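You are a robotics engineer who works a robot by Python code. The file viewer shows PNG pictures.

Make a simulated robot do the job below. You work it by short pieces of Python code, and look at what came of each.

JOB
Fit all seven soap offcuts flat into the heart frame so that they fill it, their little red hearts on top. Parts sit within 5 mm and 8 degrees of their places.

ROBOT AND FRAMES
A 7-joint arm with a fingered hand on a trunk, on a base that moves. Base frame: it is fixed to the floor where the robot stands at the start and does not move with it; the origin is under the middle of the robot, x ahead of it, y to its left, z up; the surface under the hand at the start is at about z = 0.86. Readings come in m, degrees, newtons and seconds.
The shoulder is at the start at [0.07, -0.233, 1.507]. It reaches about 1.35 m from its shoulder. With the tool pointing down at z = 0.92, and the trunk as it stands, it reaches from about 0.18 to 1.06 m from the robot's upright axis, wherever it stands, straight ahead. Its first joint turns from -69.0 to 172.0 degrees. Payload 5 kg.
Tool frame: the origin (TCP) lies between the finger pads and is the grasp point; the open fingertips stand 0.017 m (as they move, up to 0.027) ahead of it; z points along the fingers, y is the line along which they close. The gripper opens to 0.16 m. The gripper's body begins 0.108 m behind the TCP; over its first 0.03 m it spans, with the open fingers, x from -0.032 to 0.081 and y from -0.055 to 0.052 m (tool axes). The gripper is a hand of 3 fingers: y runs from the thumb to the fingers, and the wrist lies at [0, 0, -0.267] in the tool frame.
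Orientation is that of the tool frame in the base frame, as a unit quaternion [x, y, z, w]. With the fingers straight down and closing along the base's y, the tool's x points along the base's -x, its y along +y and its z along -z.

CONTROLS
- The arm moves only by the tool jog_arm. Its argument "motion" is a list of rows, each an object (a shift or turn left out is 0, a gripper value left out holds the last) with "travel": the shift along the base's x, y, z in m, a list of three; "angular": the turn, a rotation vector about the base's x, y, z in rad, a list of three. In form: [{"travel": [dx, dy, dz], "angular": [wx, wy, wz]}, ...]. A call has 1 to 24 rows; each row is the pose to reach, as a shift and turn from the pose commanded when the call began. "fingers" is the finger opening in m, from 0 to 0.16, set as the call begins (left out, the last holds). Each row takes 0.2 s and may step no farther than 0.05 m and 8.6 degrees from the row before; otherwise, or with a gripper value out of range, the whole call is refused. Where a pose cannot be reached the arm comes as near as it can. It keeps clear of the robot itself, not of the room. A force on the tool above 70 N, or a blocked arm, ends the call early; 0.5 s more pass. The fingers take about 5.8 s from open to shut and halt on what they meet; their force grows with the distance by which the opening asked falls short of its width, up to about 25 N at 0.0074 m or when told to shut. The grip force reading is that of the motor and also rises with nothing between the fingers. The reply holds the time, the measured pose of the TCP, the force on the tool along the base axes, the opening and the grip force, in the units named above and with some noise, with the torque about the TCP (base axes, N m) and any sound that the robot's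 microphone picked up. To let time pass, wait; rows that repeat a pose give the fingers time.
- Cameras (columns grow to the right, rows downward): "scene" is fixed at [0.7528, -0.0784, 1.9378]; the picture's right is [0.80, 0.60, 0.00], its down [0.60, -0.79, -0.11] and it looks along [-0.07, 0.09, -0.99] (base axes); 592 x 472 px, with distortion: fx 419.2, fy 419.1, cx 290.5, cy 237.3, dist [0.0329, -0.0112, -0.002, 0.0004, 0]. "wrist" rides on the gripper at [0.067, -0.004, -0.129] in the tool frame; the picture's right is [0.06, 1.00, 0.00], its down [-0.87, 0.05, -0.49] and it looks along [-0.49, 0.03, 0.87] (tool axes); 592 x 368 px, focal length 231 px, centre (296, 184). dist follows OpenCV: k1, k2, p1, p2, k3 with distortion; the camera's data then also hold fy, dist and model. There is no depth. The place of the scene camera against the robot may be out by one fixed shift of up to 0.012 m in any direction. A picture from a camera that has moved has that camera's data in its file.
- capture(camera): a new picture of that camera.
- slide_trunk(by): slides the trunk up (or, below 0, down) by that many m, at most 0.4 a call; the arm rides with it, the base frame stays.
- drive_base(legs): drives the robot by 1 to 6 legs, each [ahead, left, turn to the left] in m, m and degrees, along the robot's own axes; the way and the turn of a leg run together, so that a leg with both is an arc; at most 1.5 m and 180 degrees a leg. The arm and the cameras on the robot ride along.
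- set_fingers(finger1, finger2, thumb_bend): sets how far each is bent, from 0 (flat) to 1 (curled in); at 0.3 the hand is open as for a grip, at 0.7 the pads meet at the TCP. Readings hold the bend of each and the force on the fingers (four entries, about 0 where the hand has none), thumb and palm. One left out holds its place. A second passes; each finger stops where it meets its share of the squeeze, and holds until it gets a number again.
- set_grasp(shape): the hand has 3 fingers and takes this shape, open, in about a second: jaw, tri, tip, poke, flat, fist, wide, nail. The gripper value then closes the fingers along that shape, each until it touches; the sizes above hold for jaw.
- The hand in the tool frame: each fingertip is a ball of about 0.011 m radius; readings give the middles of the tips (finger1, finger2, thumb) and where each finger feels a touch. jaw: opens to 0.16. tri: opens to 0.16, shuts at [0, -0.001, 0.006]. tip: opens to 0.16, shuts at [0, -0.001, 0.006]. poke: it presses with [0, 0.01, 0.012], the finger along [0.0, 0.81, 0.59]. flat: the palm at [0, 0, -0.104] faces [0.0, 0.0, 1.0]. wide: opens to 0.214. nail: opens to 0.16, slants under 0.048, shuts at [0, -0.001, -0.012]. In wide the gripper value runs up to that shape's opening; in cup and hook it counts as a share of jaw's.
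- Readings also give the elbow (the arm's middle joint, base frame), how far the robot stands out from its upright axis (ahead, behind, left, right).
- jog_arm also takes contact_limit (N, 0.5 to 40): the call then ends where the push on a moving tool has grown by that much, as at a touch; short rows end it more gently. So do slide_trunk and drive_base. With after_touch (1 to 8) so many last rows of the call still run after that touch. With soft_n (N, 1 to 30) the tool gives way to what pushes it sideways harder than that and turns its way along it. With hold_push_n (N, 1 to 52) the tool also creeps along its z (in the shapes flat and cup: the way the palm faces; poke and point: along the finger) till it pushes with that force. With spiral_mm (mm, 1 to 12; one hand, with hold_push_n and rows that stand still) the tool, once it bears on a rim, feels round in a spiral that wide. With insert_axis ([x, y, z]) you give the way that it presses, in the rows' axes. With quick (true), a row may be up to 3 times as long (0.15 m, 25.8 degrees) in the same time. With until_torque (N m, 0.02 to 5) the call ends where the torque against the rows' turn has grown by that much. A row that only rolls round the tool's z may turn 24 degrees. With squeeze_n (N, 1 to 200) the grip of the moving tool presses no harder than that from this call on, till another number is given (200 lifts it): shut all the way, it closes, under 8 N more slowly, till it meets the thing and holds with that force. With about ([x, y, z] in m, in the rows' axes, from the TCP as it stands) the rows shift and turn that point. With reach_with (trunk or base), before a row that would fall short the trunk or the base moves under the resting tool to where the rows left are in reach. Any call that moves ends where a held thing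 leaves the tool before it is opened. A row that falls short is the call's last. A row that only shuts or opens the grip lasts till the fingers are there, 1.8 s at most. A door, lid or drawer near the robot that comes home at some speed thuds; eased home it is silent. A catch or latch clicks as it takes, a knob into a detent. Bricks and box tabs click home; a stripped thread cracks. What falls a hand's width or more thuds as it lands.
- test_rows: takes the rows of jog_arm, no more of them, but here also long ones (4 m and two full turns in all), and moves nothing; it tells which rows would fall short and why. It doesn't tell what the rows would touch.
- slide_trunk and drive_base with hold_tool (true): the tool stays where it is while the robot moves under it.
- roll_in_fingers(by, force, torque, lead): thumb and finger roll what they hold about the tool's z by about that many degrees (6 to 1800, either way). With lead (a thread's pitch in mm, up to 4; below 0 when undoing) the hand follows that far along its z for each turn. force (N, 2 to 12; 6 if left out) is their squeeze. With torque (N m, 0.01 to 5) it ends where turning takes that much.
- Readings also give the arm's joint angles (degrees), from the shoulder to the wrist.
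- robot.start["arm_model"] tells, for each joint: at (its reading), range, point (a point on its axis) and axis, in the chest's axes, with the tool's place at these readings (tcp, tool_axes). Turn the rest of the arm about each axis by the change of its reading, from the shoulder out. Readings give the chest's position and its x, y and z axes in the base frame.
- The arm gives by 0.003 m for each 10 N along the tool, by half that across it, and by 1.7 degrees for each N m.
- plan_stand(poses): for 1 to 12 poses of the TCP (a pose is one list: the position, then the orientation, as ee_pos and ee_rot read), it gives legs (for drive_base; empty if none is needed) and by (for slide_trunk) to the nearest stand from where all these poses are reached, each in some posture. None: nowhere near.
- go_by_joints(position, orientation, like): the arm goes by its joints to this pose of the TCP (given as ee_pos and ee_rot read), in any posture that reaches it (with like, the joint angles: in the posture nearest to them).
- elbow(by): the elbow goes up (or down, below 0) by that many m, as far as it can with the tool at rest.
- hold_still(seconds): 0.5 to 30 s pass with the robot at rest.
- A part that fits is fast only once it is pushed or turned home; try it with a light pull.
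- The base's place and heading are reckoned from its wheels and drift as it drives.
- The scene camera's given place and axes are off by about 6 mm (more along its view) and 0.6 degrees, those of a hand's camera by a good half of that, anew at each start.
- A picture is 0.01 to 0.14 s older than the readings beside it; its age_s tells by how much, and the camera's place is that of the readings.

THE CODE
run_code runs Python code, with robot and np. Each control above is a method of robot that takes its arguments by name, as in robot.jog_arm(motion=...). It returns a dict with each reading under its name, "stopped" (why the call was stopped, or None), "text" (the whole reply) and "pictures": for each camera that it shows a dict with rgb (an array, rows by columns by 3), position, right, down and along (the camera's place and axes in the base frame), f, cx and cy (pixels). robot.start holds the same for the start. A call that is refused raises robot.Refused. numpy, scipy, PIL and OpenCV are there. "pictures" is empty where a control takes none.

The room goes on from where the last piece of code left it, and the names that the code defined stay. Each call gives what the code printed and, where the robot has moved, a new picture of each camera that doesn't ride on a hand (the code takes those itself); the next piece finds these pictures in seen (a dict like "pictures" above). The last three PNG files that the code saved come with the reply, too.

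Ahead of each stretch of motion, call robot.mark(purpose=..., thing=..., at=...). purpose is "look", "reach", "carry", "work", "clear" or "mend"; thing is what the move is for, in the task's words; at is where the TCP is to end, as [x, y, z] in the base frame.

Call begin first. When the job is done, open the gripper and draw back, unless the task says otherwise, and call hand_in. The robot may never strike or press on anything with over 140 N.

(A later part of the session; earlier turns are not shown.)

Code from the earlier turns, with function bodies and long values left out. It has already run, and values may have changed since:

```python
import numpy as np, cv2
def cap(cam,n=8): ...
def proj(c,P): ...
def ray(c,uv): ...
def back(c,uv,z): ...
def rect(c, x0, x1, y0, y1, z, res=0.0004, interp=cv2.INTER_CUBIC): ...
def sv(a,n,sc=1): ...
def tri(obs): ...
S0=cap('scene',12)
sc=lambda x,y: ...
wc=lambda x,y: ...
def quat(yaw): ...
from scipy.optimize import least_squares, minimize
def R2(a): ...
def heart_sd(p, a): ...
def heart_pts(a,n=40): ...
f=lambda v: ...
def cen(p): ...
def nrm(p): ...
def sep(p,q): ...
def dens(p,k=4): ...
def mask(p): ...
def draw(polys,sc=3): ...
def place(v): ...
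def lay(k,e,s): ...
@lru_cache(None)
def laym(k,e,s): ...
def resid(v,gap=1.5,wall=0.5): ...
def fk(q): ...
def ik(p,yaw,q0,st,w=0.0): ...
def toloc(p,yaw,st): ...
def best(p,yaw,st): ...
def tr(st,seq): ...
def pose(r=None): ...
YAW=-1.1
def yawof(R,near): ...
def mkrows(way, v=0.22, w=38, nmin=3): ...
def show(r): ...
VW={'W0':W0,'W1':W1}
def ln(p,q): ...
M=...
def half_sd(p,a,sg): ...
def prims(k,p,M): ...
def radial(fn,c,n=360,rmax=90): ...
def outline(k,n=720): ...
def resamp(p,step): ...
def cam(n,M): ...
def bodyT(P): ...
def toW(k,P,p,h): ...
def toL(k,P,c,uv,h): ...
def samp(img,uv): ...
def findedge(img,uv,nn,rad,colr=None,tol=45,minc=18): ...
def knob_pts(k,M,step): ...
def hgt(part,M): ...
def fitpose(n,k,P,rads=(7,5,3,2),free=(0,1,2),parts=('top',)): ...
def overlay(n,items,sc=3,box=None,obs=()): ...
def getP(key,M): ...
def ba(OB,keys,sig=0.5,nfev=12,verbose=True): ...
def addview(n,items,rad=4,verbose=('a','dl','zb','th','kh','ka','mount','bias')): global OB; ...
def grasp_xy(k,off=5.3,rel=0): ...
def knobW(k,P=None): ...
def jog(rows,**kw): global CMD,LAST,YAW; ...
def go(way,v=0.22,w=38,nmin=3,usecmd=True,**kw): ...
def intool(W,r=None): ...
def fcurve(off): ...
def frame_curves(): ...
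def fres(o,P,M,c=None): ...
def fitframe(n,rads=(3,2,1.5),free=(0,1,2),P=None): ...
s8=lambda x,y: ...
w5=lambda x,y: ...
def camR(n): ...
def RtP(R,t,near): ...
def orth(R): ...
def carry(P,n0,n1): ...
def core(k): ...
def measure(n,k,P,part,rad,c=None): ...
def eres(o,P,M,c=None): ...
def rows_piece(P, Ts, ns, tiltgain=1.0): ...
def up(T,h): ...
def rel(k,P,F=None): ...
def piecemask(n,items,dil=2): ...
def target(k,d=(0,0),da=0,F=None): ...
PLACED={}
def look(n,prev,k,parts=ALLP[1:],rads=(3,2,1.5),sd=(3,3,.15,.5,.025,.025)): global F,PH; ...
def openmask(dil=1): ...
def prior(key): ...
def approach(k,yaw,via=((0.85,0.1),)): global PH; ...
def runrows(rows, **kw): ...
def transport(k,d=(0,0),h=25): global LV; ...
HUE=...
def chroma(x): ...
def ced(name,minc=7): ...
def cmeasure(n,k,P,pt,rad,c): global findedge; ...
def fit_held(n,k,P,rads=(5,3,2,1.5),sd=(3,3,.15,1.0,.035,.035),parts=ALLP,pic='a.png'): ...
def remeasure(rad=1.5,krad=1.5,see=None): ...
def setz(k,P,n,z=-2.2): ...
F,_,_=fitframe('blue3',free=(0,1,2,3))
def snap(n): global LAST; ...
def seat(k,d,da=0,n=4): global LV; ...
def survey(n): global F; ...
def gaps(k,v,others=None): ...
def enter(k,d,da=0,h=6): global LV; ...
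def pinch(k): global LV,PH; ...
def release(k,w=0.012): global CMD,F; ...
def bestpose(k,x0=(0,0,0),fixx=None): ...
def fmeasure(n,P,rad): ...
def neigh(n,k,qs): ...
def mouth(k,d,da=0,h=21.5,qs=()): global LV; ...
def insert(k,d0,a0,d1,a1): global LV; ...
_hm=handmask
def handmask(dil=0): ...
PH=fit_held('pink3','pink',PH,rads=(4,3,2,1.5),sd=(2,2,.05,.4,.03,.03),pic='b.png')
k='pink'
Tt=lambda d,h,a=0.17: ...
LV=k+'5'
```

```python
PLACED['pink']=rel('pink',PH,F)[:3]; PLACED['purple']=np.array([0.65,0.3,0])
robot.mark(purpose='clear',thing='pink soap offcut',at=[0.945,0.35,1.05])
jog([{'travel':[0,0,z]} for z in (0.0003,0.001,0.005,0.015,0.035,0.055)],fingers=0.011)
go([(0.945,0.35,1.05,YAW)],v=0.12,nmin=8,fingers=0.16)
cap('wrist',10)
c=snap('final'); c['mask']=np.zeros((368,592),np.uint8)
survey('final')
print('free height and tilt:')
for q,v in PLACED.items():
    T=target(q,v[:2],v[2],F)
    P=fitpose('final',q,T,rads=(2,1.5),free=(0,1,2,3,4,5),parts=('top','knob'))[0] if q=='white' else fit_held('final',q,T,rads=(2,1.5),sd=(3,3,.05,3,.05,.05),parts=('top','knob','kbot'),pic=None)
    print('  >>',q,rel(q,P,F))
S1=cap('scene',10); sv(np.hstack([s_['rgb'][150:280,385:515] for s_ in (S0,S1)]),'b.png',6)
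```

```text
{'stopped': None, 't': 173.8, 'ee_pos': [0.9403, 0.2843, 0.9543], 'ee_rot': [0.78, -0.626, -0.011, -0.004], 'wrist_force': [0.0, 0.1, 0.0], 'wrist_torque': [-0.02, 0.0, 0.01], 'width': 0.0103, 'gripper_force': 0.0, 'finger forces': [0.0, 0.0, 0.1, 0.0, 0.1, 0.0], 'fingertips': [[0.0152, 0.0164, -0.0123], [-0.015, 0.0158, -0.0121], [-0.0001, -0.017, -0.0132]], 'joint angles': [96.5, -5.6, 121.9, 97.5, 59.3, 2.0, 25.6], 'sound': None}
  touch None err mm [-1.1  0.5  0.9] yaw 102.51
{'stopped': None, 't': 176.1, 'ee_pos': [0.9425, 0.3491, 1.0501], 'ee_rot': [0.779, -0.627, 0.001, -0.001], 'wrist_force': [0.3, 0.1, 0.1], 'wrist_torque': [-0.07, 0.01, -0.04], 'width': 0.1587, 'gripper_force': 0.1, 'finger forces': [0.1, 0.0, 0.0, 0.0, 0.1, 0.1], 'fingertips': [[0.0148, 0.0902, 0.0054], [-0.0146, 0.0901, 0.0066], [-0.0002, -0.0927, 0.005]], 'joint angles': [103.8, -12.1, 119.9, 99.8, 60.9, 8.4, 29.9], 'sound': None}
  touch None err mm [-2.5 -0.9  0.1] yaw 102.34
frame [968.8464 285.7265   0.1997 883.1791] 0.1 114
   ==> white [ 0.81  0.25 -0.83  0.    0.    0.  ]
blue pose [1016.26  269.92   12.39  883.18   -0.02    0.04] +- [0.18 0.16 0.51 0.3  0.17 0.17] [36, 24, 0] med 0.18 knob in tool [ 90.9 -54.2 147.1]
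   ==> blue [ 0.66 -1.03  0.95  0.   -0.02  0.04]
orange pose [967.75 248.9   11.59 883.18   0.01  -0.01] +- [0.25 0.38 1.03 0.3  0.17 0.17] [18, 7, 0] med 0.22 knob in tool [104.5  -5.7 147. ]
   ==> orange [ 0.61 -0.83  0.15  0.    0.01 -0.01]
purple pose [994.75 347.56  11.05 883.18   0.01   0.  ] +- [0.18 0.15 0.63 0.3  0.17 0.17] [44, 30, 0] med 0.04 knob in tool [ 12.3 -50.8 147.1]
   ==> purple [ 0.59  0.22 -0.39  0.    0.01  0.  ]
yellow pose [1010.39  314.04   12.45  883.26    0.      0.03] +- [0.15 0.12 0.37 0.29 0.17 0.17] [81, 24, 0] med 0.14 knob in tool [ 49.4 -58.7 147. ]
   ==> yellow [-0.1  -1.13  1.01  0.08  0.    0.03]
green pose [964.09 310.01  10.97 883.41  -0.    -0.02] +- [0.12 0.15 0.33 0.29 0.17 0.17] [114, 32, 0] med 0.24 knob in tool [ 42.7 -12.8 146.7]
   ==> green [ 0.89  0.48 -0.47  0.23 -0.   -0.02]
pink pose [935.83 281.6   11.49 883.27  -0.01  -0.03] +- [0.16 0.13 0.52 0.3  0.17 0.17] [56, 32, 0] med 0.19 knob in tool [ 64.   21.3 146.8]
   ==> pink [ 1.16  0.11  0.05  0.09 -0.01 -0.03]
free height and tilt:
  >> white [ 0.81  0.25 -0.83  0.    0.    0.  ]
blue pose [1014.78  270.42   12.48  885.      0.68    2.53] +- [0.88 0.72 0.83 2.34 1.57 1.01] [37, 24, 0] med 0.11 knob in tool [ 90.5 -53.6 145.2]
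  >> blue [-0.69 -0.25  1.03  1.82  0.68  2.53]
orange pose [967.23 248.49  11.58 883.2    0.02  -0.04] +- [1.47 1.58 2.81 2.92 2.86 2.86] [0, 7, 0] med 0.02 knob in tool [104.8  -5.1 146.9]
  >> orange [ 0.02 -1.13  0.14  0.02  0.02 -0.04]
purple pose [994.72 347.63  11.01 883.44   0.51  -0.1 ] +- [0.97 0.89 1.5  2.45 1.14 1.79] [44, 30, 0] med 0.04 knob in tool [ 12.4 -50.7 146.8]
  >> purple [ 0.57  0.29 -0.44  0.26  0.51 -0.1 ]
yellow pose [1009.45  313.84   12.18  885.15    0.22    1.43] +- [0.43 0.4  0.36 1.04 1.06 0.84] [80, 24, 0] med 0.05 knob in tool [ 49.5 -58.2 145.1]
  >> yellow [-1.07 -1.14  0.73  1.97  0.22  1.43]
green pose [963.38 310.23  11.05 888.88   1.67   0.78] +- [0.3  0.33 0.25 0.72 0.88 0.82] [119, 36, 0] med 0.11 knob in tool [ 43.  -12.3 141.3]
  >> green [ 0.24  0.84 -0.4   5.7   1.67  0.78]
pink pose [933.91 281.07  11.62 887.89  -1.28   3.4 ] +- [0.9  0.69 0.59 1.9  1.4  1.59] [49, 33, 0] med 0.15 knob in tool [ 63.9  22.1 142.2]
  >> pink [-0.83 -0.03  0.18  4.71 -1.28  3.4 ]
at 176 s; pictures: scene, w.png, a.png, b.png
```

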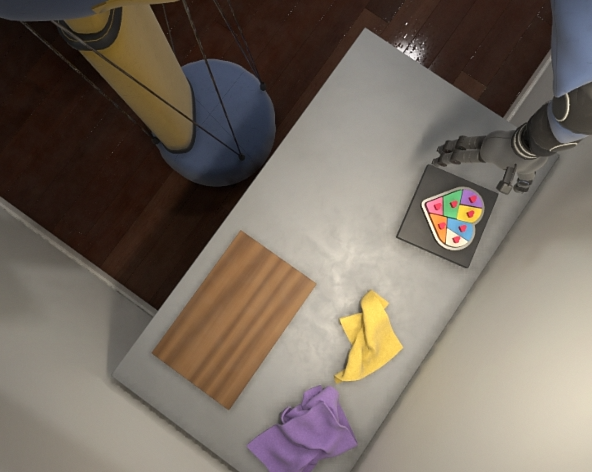

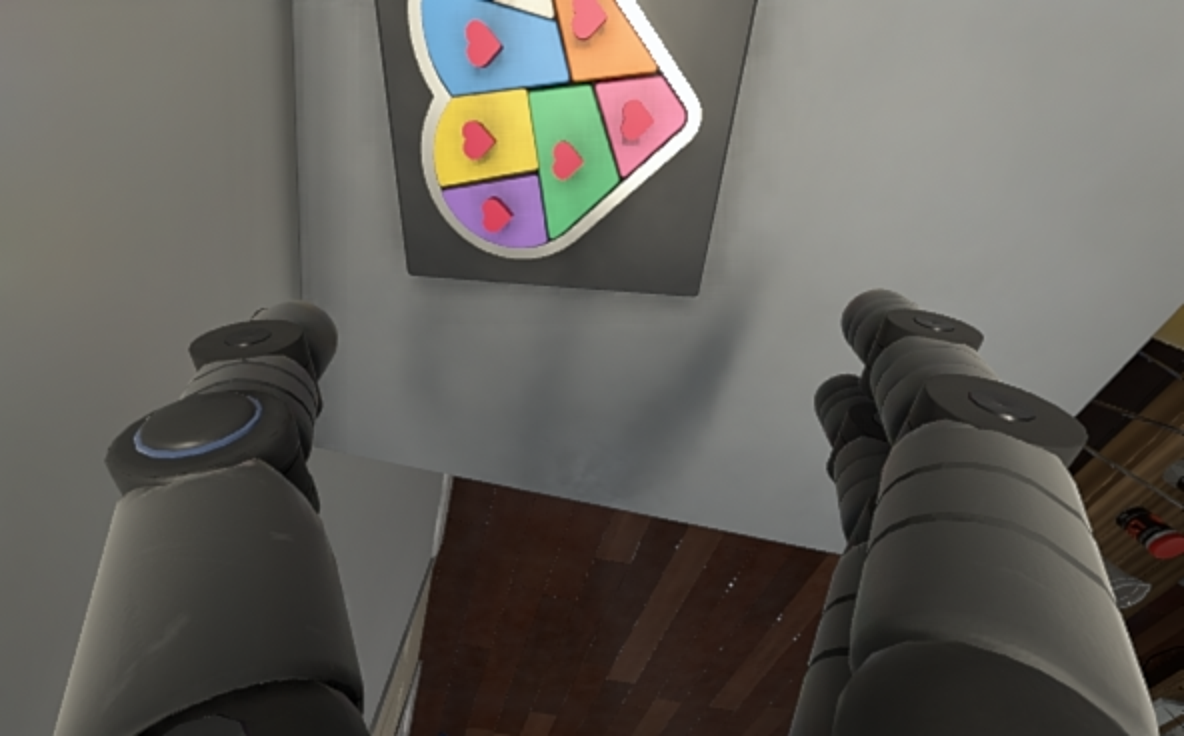

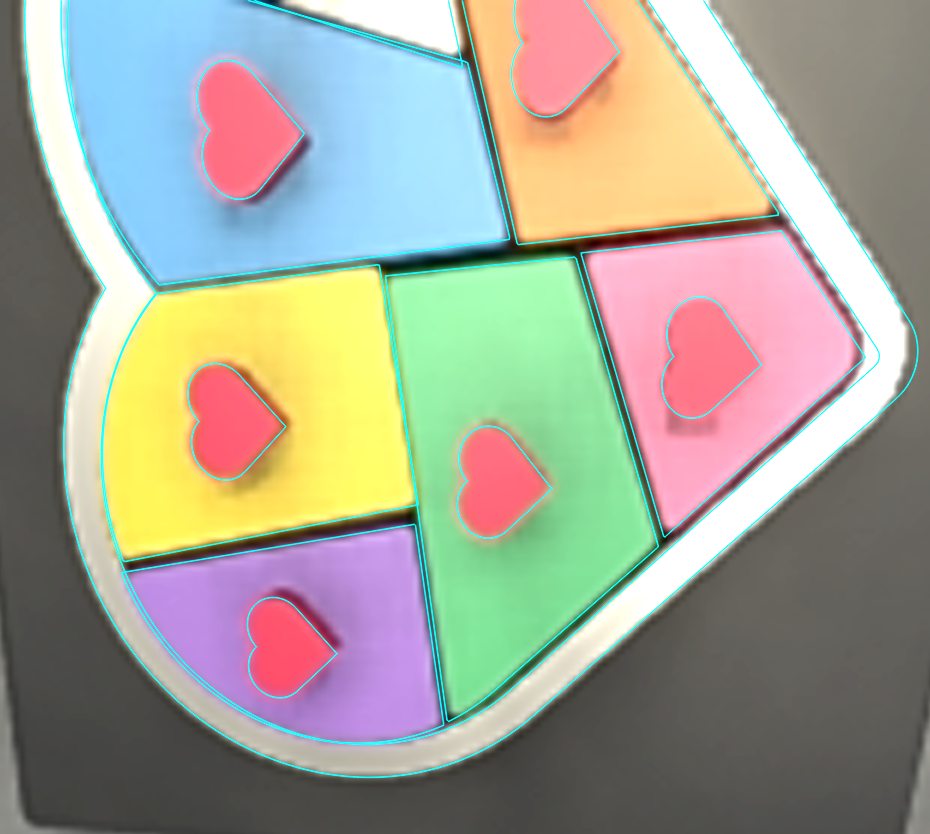

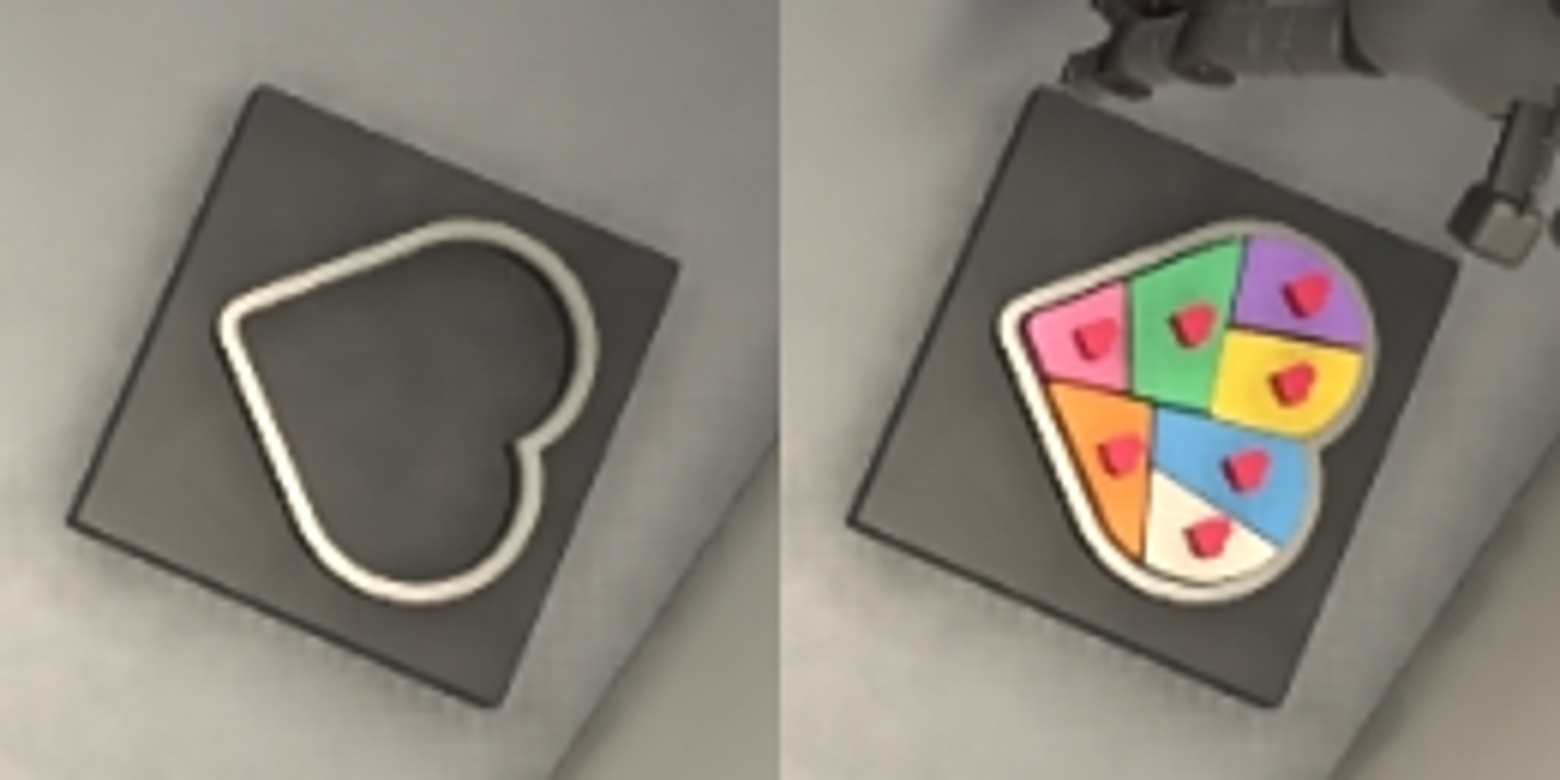

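```python
def multi(q,ns):
    v=PLACED[q]; obs=[]
    for n in ns:
        Fn=fitframe(n,free=(0,1,2,3))[0]; c=cam(n,M); T=target(q,v[:2],v[2],Fn)
        obs.append((Fn,c,[cmeasure(n,q,T,pt,2,c) for pt in ('top','knob')]))
    def f(x):
        e=[]
        for i,(Fn,c,os_) in enumerate(obs):
            T=target(q,x[:2],x[2],Fn); T[3]+=x[3]; T[4:]=np.radians(x[4:6]); e+=[eres(o,T,M,c)-x[6+i] for o in os_]
        return np.r_[np.concatenate(e),x[6:]]
    r=least_squares(f,np.r_[v,0,0,0,np.zeros(len(ns))],loss='soft_l1',f_scale=.3); print(q,'dx dy turn height tilts',r.x[:6].round(2),len(r.fun))
multi('green',['green6','pink5','final'])
multi('pink',['pink5','final'])
multi('yellow',['yellow6','green6','final'])
multi('purple',['purple6','final'])
multi('blue',['blue6','green6','pink5','final'])
multi('orange',['orange6','green6','pink5','final'])
```

```text
green dx dy turn height tilts [ 1.55  0.29 -0.22 -0.97 -0.29 -1.71] 480
pink dx dy turn height tilts [ 1.07  0.37  0.04 -1.25  0.05 -1.13] 139
yellow dx dy turn height tilts [-0.24 -1.28  0.32 -0.51 -0.    1.32] 384
purple dx dy turn height tilts [ 0.86  0.53 -0.26 -0.6   0.43 -0.43] 219
blue dx dy turn height tilts [ 0.2  -0.69  1.53 -0.11  0.72  1.55] 568
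orange dx dy turn height tilts [ 1.03 -1.23 -0.   -0.83  0.53 -1.72] 638
at 176 s; pictures: none, as the robot has not moved
```

Request:
hand_in()

```text
Handed in.
```

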